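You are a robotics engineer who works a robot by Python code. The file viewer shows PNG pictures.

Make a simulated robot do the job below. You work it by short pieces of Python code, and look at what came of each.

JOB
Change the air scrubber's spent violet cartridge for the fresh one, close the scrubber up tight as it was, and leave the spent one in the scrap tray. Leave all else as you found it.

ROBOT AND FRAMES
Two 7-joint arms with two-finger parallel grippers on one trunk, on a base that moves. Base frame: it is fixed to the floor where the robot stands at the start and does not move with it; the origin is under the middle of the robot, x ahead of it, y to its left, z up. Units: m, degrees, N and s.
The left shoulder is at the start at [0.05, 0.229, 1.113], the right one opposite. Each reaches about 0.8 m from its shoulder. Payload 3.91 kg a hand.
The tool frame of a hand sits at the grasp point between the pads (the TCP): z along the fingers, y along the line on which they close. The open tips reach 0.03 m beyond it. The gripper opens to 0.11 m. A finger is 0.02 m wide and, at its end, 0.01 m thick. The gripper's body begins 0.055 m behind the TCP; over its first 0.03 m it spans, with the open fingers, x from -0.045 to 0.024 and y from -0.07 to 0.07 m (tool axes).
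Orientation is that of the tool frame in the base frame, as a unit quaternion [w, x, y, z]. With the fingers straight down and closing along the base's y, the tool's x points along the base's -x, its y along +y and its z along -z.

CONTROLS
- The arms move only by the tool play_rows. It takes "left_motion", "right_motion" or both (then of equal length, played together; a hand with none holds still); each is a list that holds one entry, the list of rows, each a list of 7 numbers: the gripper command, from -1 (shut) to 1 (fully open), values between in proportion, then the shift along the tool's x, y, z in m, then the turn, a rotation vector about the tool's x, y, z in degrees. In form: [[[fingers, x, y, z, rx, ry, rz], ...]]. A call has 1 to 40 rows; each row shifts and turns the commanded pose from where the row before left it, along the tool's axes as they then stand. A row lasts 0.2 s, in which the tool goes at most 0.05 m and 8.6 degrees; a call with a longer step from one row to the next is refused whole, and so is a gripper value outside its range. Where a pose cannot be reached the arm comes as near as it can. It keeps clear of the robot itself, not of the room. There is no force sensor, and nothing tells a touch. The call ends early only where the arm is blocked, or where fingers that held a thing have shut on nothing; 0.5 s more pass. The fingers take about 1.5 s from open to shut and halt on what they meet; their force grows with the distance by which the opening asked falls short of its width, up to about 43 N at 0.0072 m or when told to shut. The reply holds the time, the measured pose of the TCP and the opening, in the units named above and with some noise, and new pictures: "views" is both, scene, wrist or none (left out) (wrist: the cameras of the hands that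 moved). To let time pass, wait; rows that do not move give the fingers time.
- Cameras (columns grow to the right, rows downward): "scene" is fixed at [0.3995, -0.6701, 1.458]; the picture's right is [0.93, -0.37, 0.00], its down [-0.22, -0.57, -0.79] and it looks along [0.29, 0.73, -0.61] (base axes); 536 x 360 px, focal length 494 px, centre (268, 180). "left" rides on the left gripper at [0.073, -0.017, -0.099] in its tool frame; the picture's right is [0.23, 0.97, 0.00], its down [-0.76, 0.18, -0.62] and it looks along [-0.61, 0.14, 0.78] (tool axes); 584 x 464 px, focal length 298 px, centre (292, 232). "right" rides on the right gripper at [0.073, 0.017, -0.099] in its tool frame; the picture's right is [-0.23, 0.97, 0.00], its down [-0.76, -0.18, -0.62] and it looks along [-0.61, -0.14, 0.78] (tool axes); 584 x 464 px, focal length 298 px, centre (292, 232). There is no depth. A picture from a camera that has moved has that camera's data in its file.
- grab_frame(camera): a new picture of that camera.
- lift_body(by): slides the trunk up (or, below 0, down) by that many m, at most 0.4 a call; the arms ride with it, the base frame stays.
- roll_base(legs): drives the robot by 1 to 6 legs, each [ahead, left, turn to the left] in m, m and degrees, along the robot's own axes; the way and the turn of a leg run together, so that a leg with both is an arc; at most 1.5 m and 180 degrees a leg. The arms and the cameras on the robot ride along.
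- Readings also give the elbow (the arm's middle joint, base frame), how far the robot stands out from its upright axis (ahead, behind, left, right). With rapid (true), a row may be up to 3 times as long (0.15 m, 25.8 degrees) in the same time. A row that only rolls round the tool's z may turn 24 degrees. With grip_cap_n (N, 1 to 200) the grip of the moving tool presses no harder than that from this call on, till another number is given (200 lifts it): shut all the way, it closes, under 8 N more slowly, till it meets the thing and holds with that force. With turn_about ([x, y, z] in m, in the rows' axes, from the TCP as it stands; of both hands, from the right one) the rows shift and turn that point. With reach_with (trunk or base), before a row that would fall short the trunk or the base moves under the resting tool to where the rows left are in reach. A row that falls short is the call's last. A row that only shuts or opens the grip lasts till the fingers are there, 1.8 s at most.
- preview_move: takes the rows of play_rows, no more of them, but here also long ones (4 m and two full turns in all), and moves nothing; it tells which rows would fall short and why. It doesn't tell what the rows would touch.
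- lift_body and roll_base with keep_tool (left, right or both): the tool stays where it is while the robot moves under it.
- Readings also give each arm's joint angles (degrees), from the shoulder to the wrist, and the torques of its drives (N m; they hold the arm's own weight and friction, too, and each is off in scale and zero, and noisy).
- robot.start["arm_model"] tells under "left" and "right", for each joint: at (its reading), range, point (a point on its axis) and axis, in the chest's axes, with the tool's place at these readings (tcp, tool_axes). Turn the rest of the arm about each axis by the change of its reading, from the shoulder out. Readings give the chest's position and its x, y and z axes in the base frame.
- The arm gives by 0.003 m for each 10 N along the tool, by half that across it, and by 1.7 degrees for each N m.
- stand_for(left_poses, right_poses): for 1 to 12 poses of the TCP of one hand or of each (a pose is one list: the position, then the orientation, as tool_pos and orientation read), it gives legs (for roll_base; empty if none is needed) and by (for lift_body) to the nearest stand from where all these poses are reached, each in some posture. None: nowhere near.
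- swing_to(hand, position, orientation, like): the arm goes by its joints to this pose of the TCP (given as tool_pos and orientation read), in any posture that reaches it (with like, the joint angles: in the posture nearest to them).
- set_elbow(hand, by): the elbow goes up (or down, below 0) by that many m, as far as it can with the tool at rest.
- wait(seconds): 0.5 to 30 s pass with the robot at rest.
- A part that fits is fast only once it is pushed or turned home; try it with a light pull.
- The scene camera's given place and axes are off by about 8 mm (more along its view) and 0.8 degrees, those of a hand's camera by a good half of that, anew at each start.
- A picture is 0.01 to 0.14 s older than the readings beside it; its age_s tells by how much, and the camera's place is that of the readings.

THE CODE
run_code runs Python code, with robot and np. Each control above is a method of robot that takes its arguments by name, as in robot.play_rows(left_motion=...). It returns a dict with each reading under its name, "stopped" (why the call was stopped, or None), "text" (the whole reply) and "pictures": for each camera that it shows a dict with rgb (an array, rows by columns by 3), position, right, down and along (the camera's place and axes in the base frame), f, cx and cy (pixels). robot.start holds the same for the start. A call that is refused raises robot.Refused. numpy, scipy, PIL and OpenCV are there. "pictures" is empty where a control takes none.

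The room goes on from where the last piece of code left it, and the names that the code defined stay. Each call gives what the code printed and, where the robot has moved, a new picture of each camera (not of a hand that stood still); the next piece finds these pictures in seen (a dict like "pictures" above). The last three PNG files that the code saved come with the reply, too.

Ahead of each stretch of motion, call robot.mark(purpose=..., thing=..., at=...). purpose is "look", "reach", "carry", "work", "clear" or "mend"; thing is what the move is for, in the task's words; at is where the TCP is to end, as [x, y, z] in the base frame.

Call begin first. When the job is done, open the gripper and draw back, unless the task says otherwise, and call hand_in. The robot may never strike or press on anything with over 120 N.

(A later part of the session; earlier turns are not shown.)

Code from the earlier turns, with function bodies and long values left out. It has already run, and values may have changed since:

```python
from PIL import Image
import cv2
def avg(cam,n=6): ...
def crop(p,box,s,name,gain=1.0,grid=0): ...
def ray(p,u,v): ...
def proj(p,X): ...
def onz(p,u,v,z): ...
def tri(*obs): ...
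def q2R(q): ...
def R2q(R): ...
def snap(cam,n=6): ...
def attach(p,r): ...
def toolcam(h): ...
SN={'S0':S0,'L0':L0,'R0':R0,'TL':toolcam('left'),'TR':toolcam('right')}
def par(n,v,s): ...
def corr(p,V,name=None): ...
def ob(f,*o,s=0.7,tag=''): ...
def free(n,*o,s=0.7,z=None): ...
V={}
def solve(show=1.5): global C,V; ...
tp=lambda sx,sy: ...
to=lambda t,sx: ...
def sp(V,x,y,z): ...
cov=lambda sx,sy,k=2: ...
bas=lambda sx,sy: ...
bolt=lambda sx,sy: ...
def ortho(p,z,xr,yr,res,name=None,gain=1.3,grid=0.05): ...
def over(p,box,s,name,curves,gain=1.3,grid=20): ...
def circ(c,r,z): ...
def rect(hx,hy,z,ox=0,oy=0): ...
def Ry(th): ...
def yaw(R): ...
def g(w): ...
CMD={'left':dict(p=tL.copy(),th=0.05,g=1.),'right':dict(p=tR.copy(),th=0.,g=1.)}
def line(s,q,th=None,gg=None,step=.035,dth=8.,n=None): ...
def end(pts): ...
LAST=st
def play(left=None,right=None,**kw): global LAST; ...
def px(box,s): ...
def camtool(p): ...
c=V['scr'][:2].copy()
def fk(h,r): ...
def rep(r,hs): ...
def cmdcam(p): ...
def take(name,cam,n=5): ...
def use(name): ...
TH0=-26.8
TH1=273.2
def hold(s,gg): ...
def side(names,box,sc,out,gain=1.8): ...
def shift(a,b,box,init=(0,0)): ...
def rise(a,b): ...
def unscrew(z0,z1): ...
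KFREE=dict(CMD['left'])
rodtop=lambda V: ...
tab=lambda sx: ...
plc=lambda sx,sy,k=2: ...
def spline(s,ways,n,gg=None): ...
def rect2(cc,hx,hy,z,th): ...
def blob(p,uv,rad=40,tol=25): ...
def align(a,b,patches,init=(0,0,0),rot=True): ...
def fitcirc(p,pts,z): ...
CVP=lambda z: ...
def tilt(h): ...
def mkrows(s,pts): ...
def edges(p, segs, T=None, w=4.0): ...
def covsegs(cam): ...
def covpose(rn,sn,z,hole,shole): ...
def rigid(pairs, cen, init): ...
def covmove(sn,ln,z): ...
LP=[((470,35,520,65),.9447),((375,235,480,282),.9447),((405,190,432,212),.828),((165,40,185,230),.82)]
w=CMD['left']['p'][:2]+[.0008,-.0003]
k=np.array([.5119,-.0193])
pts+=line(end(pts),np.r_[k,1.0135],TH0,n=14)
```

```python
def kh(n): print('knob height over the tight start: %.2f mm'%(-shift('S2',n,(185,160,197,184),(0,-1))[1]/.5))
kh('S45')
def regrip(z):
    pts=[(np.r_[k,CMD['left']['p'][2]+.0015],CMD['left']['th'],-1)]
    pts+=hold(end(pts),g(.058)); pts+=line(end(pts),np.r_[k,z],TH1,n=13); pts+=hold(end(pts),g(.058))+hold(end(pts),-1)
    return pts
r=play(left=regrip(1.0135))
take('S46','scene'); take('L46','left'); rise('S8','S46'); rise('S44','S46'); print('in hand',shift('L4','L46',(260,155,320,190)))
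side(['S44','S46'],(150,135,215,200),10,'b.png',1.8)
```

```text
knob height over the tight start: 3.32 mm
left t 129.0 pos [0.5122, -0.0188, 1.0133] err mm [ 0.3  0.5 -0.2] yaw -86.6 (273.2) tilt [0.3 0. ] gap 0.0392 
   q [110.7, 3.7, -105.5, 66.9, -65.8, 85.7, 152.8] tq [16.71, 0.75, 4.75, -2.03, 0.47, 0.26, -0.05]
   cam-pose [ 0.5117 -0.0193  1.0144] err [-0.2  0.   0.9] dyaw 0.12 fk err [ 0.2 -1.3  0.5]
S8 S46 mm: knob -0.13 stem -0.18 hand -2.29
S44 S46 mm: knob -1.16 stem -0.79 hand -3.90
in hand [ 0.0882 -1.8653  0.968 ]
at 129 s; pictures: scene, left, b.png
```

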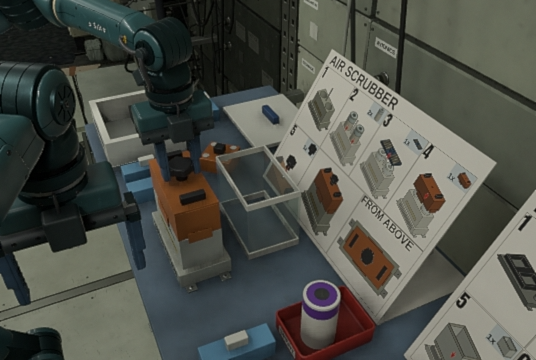

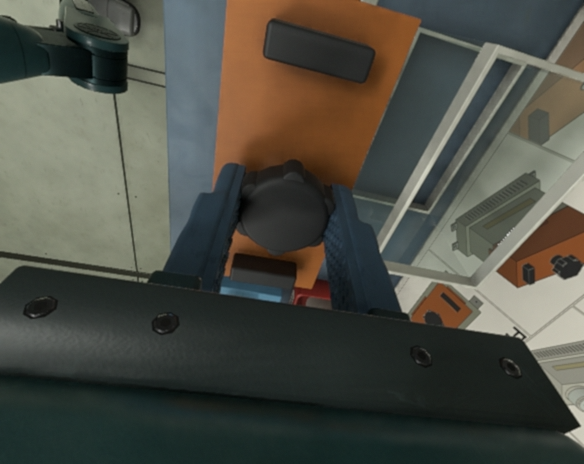

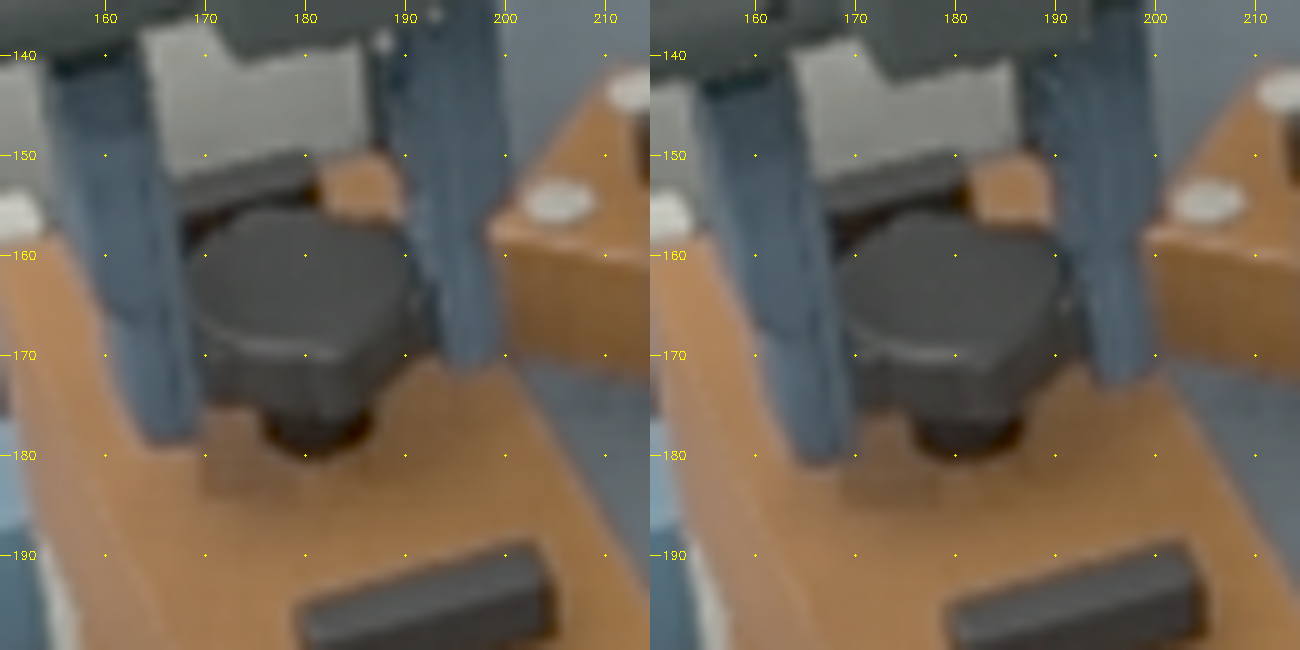

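```python
def regrip(z):
    pts=hold(CMD['left'],g(.058)); pts+=line(end(pts),np.r_[k,z],TH1,n=13); pts+=hold(end(pts),g(.058))+hold(end(pts),-1)
    return pts
z=1.0135
for i,ref in enumerate(('S6','S5','S4')):
    r=play(left=line(CMD['left'],np.r_[k,z-.0013],TH0,n=14))
    if r['stopped'] or abs(r['left_joint torques'][6])>.3 or abs(r['left_finger_gap']-.0392)>.0005: print('resistance'); break
    z-=.0012
    r=play(left=regrip(z)); n=47+i
    take('S%d'%n,'scene'); take('L%d'%n,'left'); rise(ref,'S%d'%n); rise('S%d'%(n-1),'S%d'%n); print('in hand',shift('L4','L%d'%n,(260,155,320,190)))
    if r['stopped']: break
side(['S4','S%d'%n],(150,135,215,200),10,'b.png',1.8)
```

```text
left t 132.2 pos [0.5109, -0.0196, 1.0129] err mm [-1.  -0.3  0.7] yaw -26.7 (-26.8) tilt [0.1 0.2] gap 0.0392 
   q [99.1, 4.9, -86.7, 66.9, -83.4, 97.3, -144.0] tq [15.7, 0.72, 4.62, 0.85, 0.71, 0.37, -0.02]
   cam-pose [ 0.5125 -0.0194  1.0125] err [ 0.6 -0.1  0.3] dyaw 0.19 fk err [-0.3 -1.5  0.6]
left t 136.7 pos [0.5121, -0.02, 1.011] err mm [ 0.2 -0.7 -1.3] yaw -86.6 (273.2) tilt [0.2 0. ] gap 0.0392 
   q [110.3, 3.7, -105.2, 66.8, -66.1, 85.8, 152.9] tq [16.4, 1.44, 4.39, -0.88, 0.65, 0.44, 0.02]
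   cam-pose [ 0.5118 -0.0205  1.0121] err [-0.1 -1.2 -0.2] dyaw 0.18 fk err [ 0.3 -1.7 -0.4]
S6 S47 mm: knob -0.25 stem -0.22 hand -2.96
S46 S47 mm: knob -1.00 stem -0.91 hand -2.20
in hand [ 0.5046 -2.2865  0.9554]
left t 140.0 pos [0.5121, -0.0196, 1.0112] err mm [ 0.2 -0.3  0.2] yaw -26.7 (-26.8) tilt [0.2 0.2] gap 0.0392 
   q [98.9, 4.9, -87.0, 66.8, -83.5, 96.9, -144.1] tq [15.74, -0.33, 4.95, 0.48, 0.89, 0.47, -0.19]
   cam-pose [ 0.5121 -0.0198  1.0108] err [ 0.2 -0.5 -0.2] dyaw 0.08 fk err [ 1.8 -0.  -0.7]
left t 144.2 pos [0.512, -0.0178, 1.0094] err mm [ 0.1  1.5 -1.7] yaw -86.4 (273.2) tilt [0.2 0. ] gap 0.0392 
   q [110.1, 4.0, -105.3, 67.1, -66.2, 85.5, 153.0] tq [16.6, 1.31, 3.92, -1.12, 0.62, 0.56, -0.01]
   cam-pose [ 0.5123 -0.0184  1.0105] err [ 0.4  0.9 -0.6] dyaw 0.31 fk err [ 1.5  0.8 -0.7]
S5 S48 mm: knob -0.09 stem -0.21 hand -2.42
S47 S48 mm: knob -1.12 stem -0.85 hand -0.80
in hand [-0.0324  0.6157  1.0269]
left t 147.5 pos [0.5109, -0.0197, 1.0083] err mm [-1.  -0.4 -1.5] yaw -26.4 (-26.8) tilt [0.2 0.1] gap 0.0392 
   q [98.9, 5.1, -87.2, 67.2, -83.4, 96.6, -143.6] tq [16.18, -0.53, 4.98, -0.26, 0.44, 0.29, -0.14]
   cam-pose [ 0.5097 -0.0207  1.0095] err [-2.2 -1.4 -0.3] dyaw 0.39 fk err [ 1.   0.3 -0.6]
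left t 151.8 pos [0.5116, -0.0185, 1.0086] err mm [-0.3  0.8 -1.3] yaw -86.7 (273.2) tilt [0.2 0.1] gap 0.0392 
   q [110.3, 3.8, -105.6, 67.1, -66.0, 85.5, 152.9] tq [16.16, 0.55, 4.77, -1.13, 0.6, 0.5, 0.01]
   cam-pose [ 0.5123 -0.0193  1.0101] err [ 0.4 -0.   0.2] dyaw 0.11 fk err [-0.4  0.   0.2]
S4 S49 mm: knob -0.11 stem -0.26 hand -0.92
S48 S49 mm: knob -0.95 stem -1.09 hand -1.06
in hand [-0.0376 -0.5513  1.0217]
at 152 s; pictures: scene, left, b.png
```

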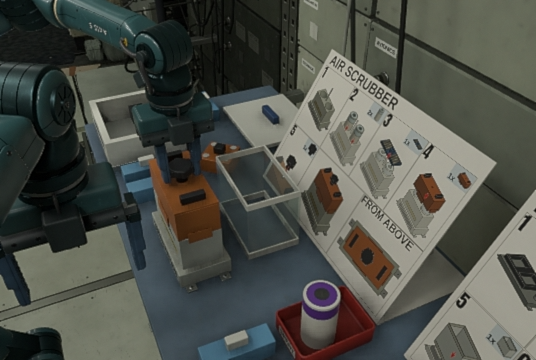

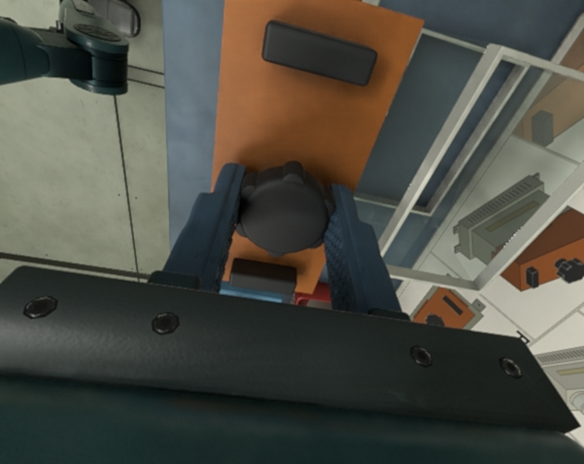

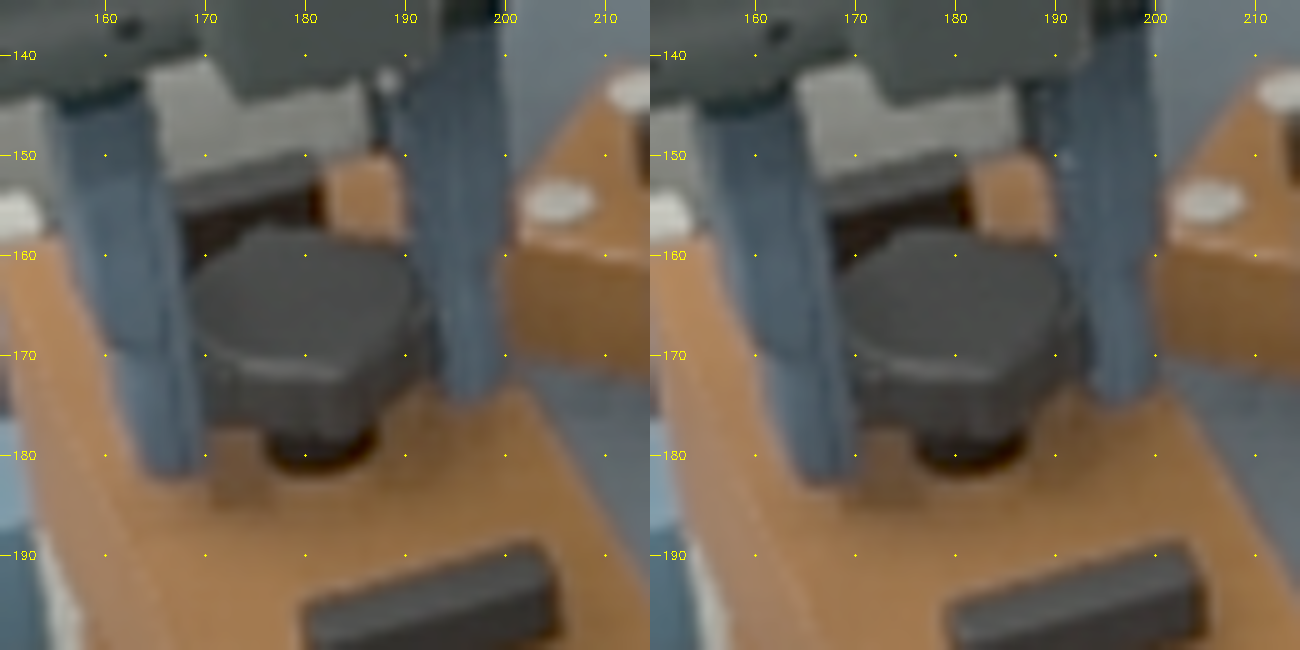

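```python
def step(d,z=None,n=1):
    q=CMD['left']['p'].copy()
    if z: q[2]=z
    import io,contextlib
    with contextlib.redirect_stdout(io.StringIO()): r=play(left=line(CMD['left'],q,CMD['left']['th']-d,n=n))
    lag=(yaw(q2R(r['left_orientation']))-CMD['left']['th']+180)%360-180
    print('turned %.0f lag %.2f tq7 %.2f gap %.4f z %.4f'%(TH1-CMD['left']['th'],lag,r['left_joint torques'][6],r['left_finger_gap'],r['left_tool_pos'][2]),r['stopped'])
    return r['stopped'] or lag>1.0 or abs(r['left_joint torques'][6])>.33 or r['left_finger_gap']>.0396
hit=step(190,1.0088,10)
for d in (12,12,10,6,5,4,4,4,4,4,4):
    if hit: break
    hit=step(d)
take('S50','scene'); take('L50','left')
side(['S0','S50'],(150,135,215,200),10,'b.png',1.8)
```

```text
turned 190 lag 0.48 tq7 -0.12 gap 0.0392 z 1.0094 None
turned 202 lag 0.25 tq7 -0.13 gap 0.0392 z 1.0094 None
turned 214 lag 0.29 tq7 -0.08 gap 0.0392 z 1.0093 None
turned 224 lag 0.24 tq7 -0.14 gap 0.0392 z 1.0093 None
turned 230 lag 0.23 tq7 -0.16 gap 0.0392 z 1.0093 None
turned 235 lag 0.45 tq7 -0.12 gap 0.0392 z 1.0092 None
turned 239 lag 0.24 tq7 -0.14 gap 0.0392 z 1.0092 None
turned 243 lag 0.29 tq7 -0.22 gap 0.0392 z 1.0092 None
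turned 247 lag 0.29 tq7 -0.26 gap 0.0392 z 1.0092 None
turned 251 lag 0.76 tq7 -0.32 gap 0.0392 z 1.0092 None
turned 255 lag 0.44 tq7 -0.35 gap 0.0392 z 1.0092 None
at 160 s; pictures: scene, left, b.png
```

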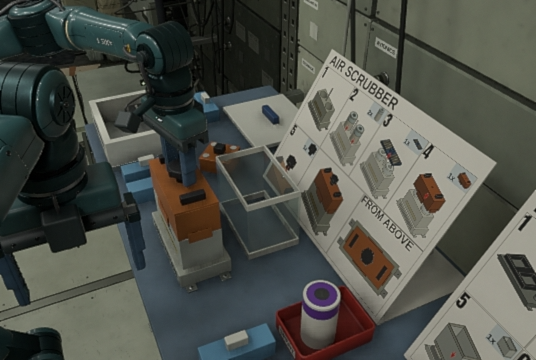

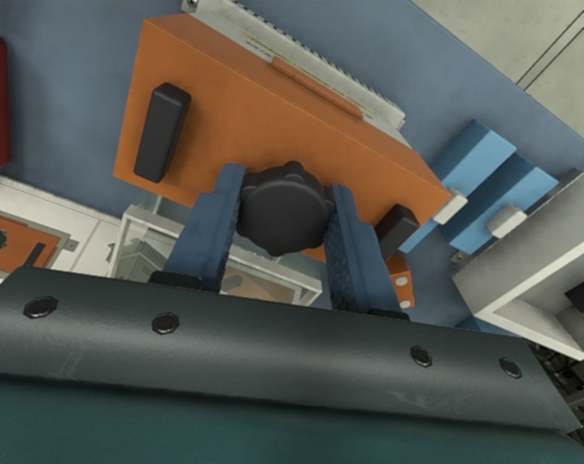

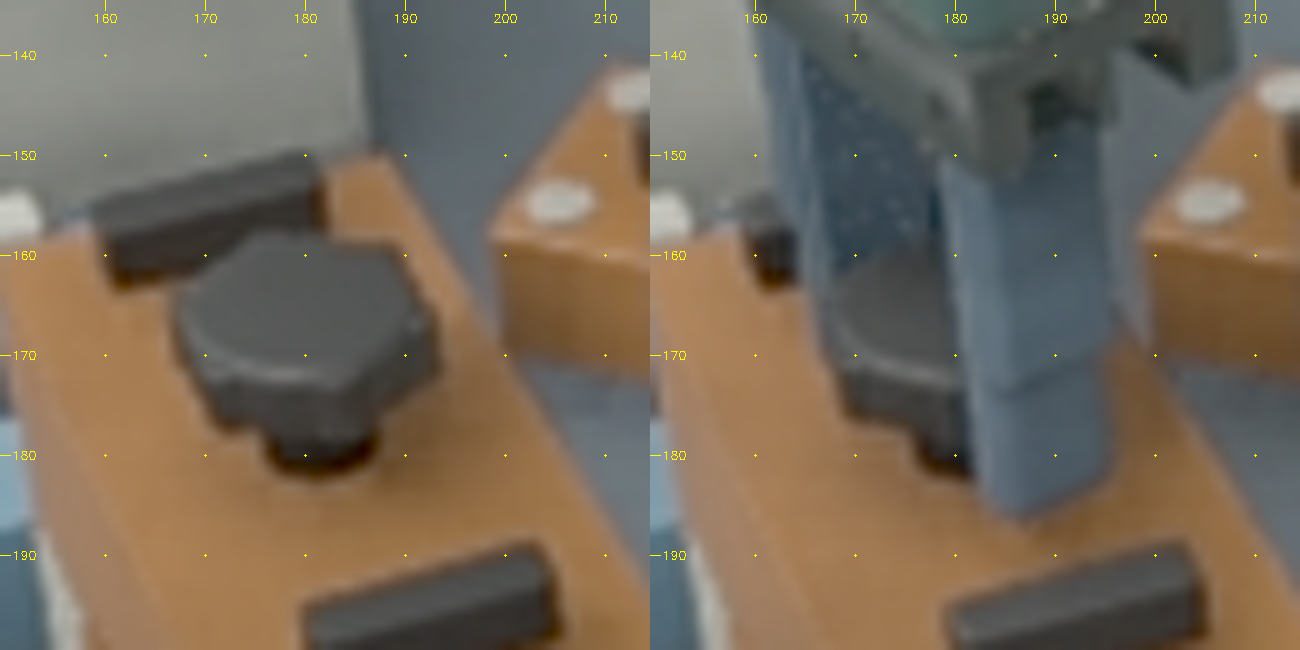

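```python
prev=.35
for d in (8,8,8):
    step(d); t=abs(LAST['left_joint torques'][6])
    if LAST['stopped'] or t>.75 or t<prev-.08 or LAST['left_finger_gap']>.0398: break
    prev=t
take('S51','scene'); take('L51','left'); print('in hand',shift('L50','L51',(275,155,315,185)))
side(['L50','L51'],(210,140,360,280),4,'a.png',1.8)
```

```text
turned 263 lag 1.05 tq7 -0.46 gap 0.0392 z 1.0092 None
turned 271 lag 1.47 tq7 -0.77 gap 0.0392 z 1.0092 None
in hand [0.1632 0.007  0.9777]
at 161 s; pictures: scene, left, a.png
```

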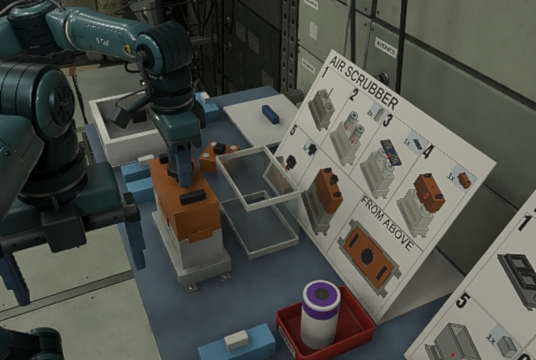

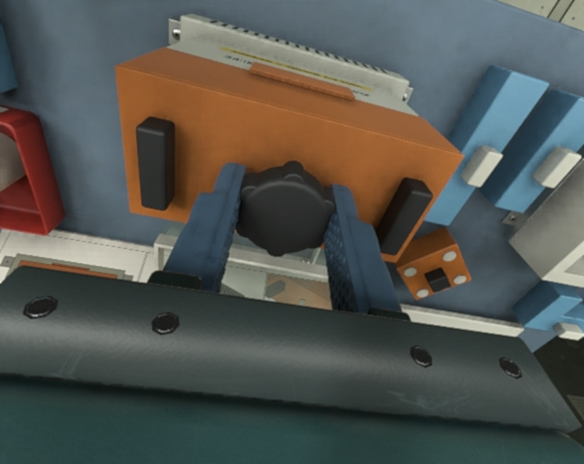

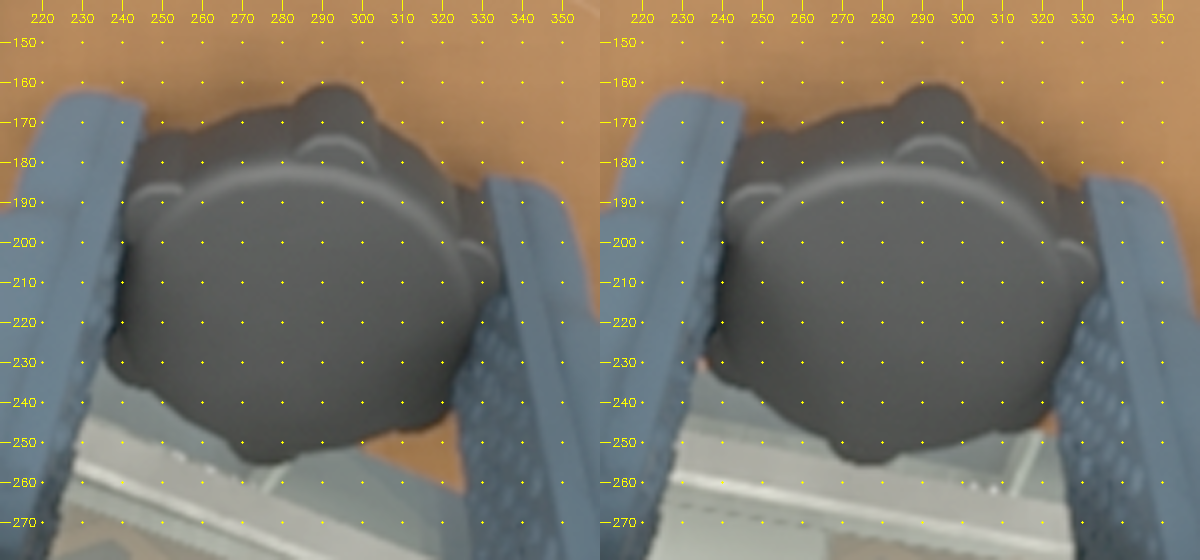

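```python
q0=LAST['left_joint angles']; y0=yaw(q2R(LAST['left_orientation']))
step(.7)
print(q0,LAST['left_joint angles'],y0,yaw(q2R(LAST['left_orientation'])),LAST['left_joint torques'])
take('L52','left'); print('hand vs cover (dyaw vs command)',align('L51','L52',[((130,110,180,215),.982),((378,172,436,262),.982)]))
```

```text
turned 272 lag 1.25 tq7 -0.82 gap 0.0392 z 1.0092 None
[99.3, 4.9, -87.8, 66.8, -82.7, 96.5, -114.0] [99.3, 4.9, -87.8, 66.9, -82.8, 96.4, -114.7] 3.669331172159032 2.7495551673930887 [15.44, 0.01, 4.05, 0.12, 0.52, 0.51, -0.82]
hand vs cover (dyaw vs command) (array([ 0.05, -0.01, -0.05, -0.42]), np.float64(4.7))
at 161 s; pictures: scene
```

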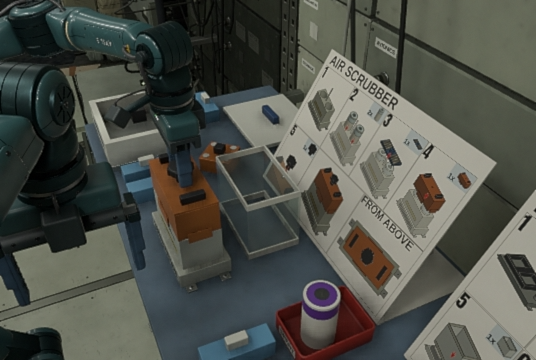

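```python
robot.mark(purpose='clear',thing="the scrubber's knob",at=[.45,.12,1.08])
q=CMD['left']['p']
pts=hold(CMD['left'],g(.062)); pts+=line(end(pts),[q[0],q[1],1.06],n=2); pts+=line(end(pts),[.45,.12,1.08],gg=1,step=.04)
r=play(left=pts)
s=take('S53','scene',8); take('L53','left')
print('knob',shift('S0','S53',(174,178,190,186)),'cover',shift('S0','S53',(175,223,224,246)))
for nm,bx in (('glass',(236,240,268,262)),('L block',(220,326,252,352)),('tray',(272,305,292,345)),('orange',(198,140,240,156)),('blue',(118,162,148,206))): print(nm,shift('S0','S53',bx))
ims=[cv2.resize(np.clip(255*(SN[n]['rgb'][70:360,80:400]/255.)**(1/1.4),0,255).astype(np.uint8),None,fx=2.4,fy=2.4,interpolation=cv2.INTER_CUBIC) for n in ('S0','S53')]
Image.fromarray(np.hstack(ims)).save('a.png'); side(['S0','S53'],(140,140,235,260),7,'b.png',1.7)
```

```text
left t 163.2 pos [0.4475, 0.1209, 1.0797] err mm [-2.5  0.9 -0.3] yaw 1.6 (1.5) tilt [0.2 0. ] gap 0.1098 
   q [109.1, 32.6, -86.6, 95.4, -72.5, 101.8, -113.3] tq [14.48, -0.91, 4.53, -2.12, 0.1, 0.16, -0.09]
   cam-pose [0.4478 0.1213 1.0812] err [-2.2  1.3  1.2] dyaw 0.02 fk err [-2.7  1.   1.1]
knob [-0.0289 -0.0211  1.0168] cover [-0.2292 -0.1172  1.0053]
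glass [0.048  0.0372 0.9638]
L block [-0.041  -0.0222  0.9584]
tray [0.0054 0.0362 1.0233]
orange [ 0.0092 -0.0017  0.9758]
blue [ 0.1065 -0.0209  0.9847]
at 163 s; pictures: scene, left, a.png, b.png
```

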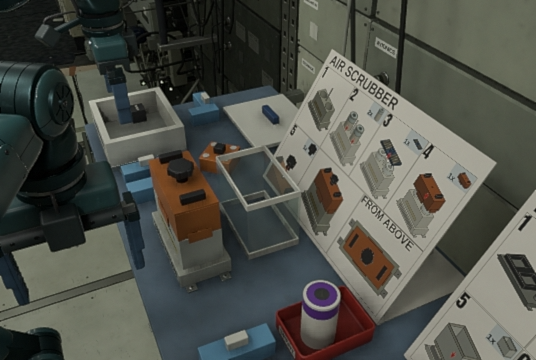

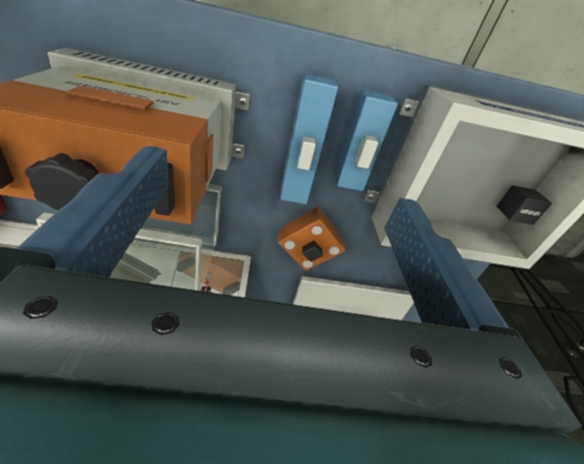

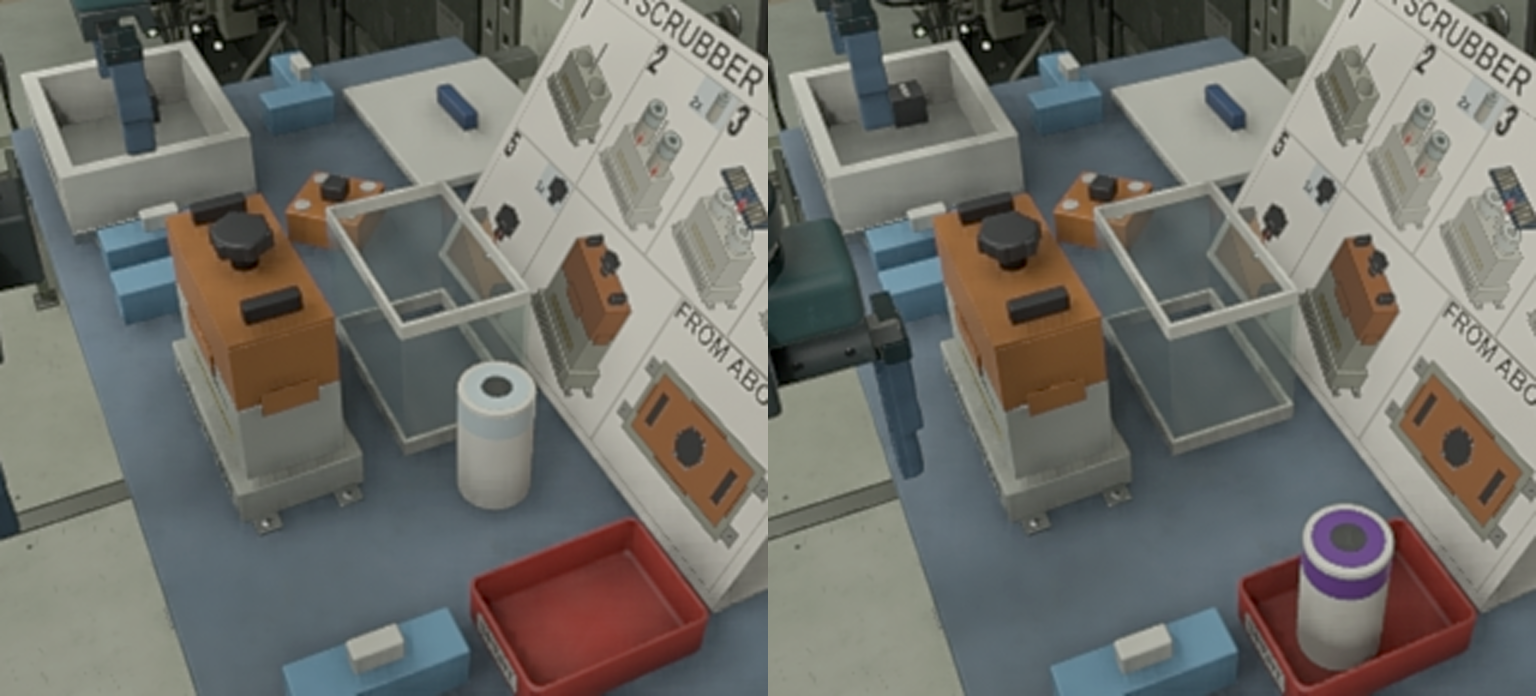

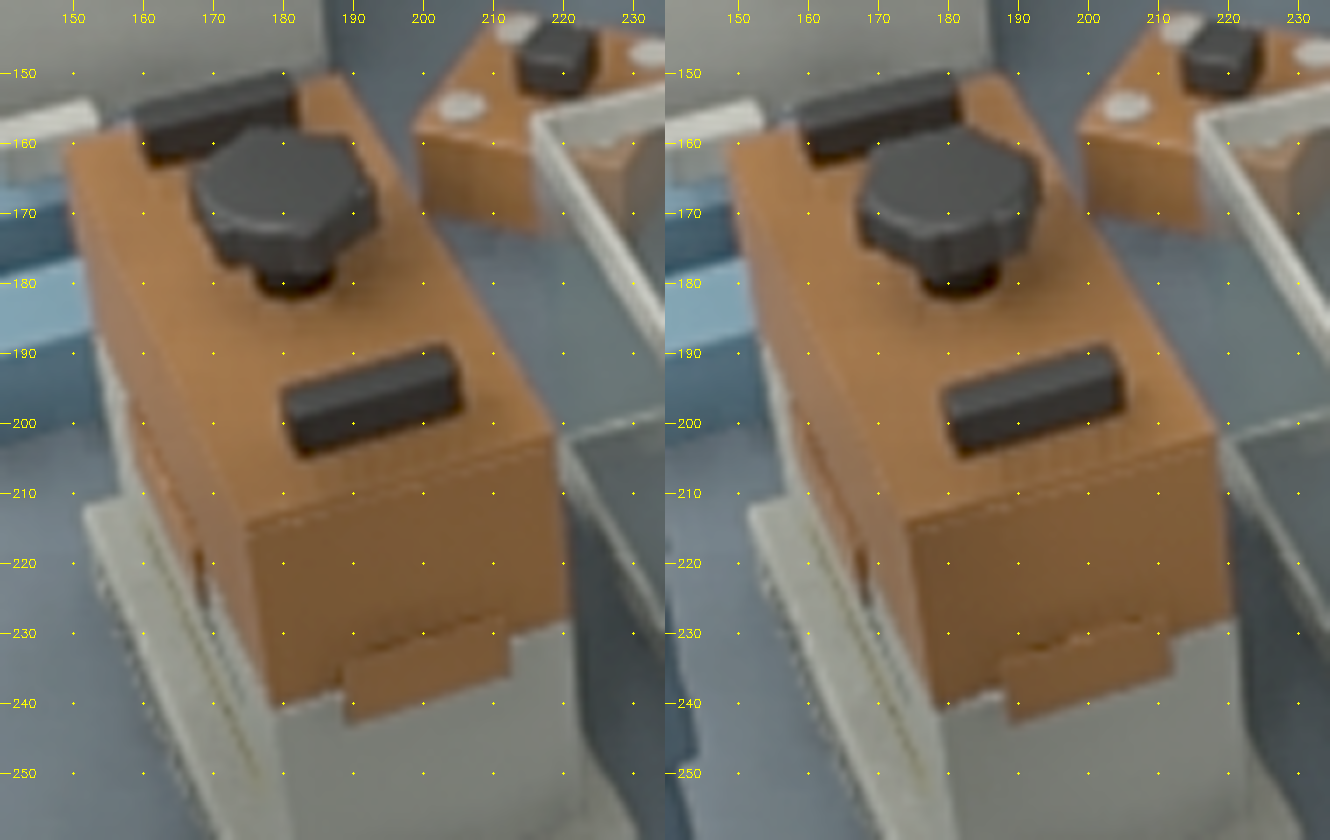

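Request:
hand_in()

```text
Handed in.
```

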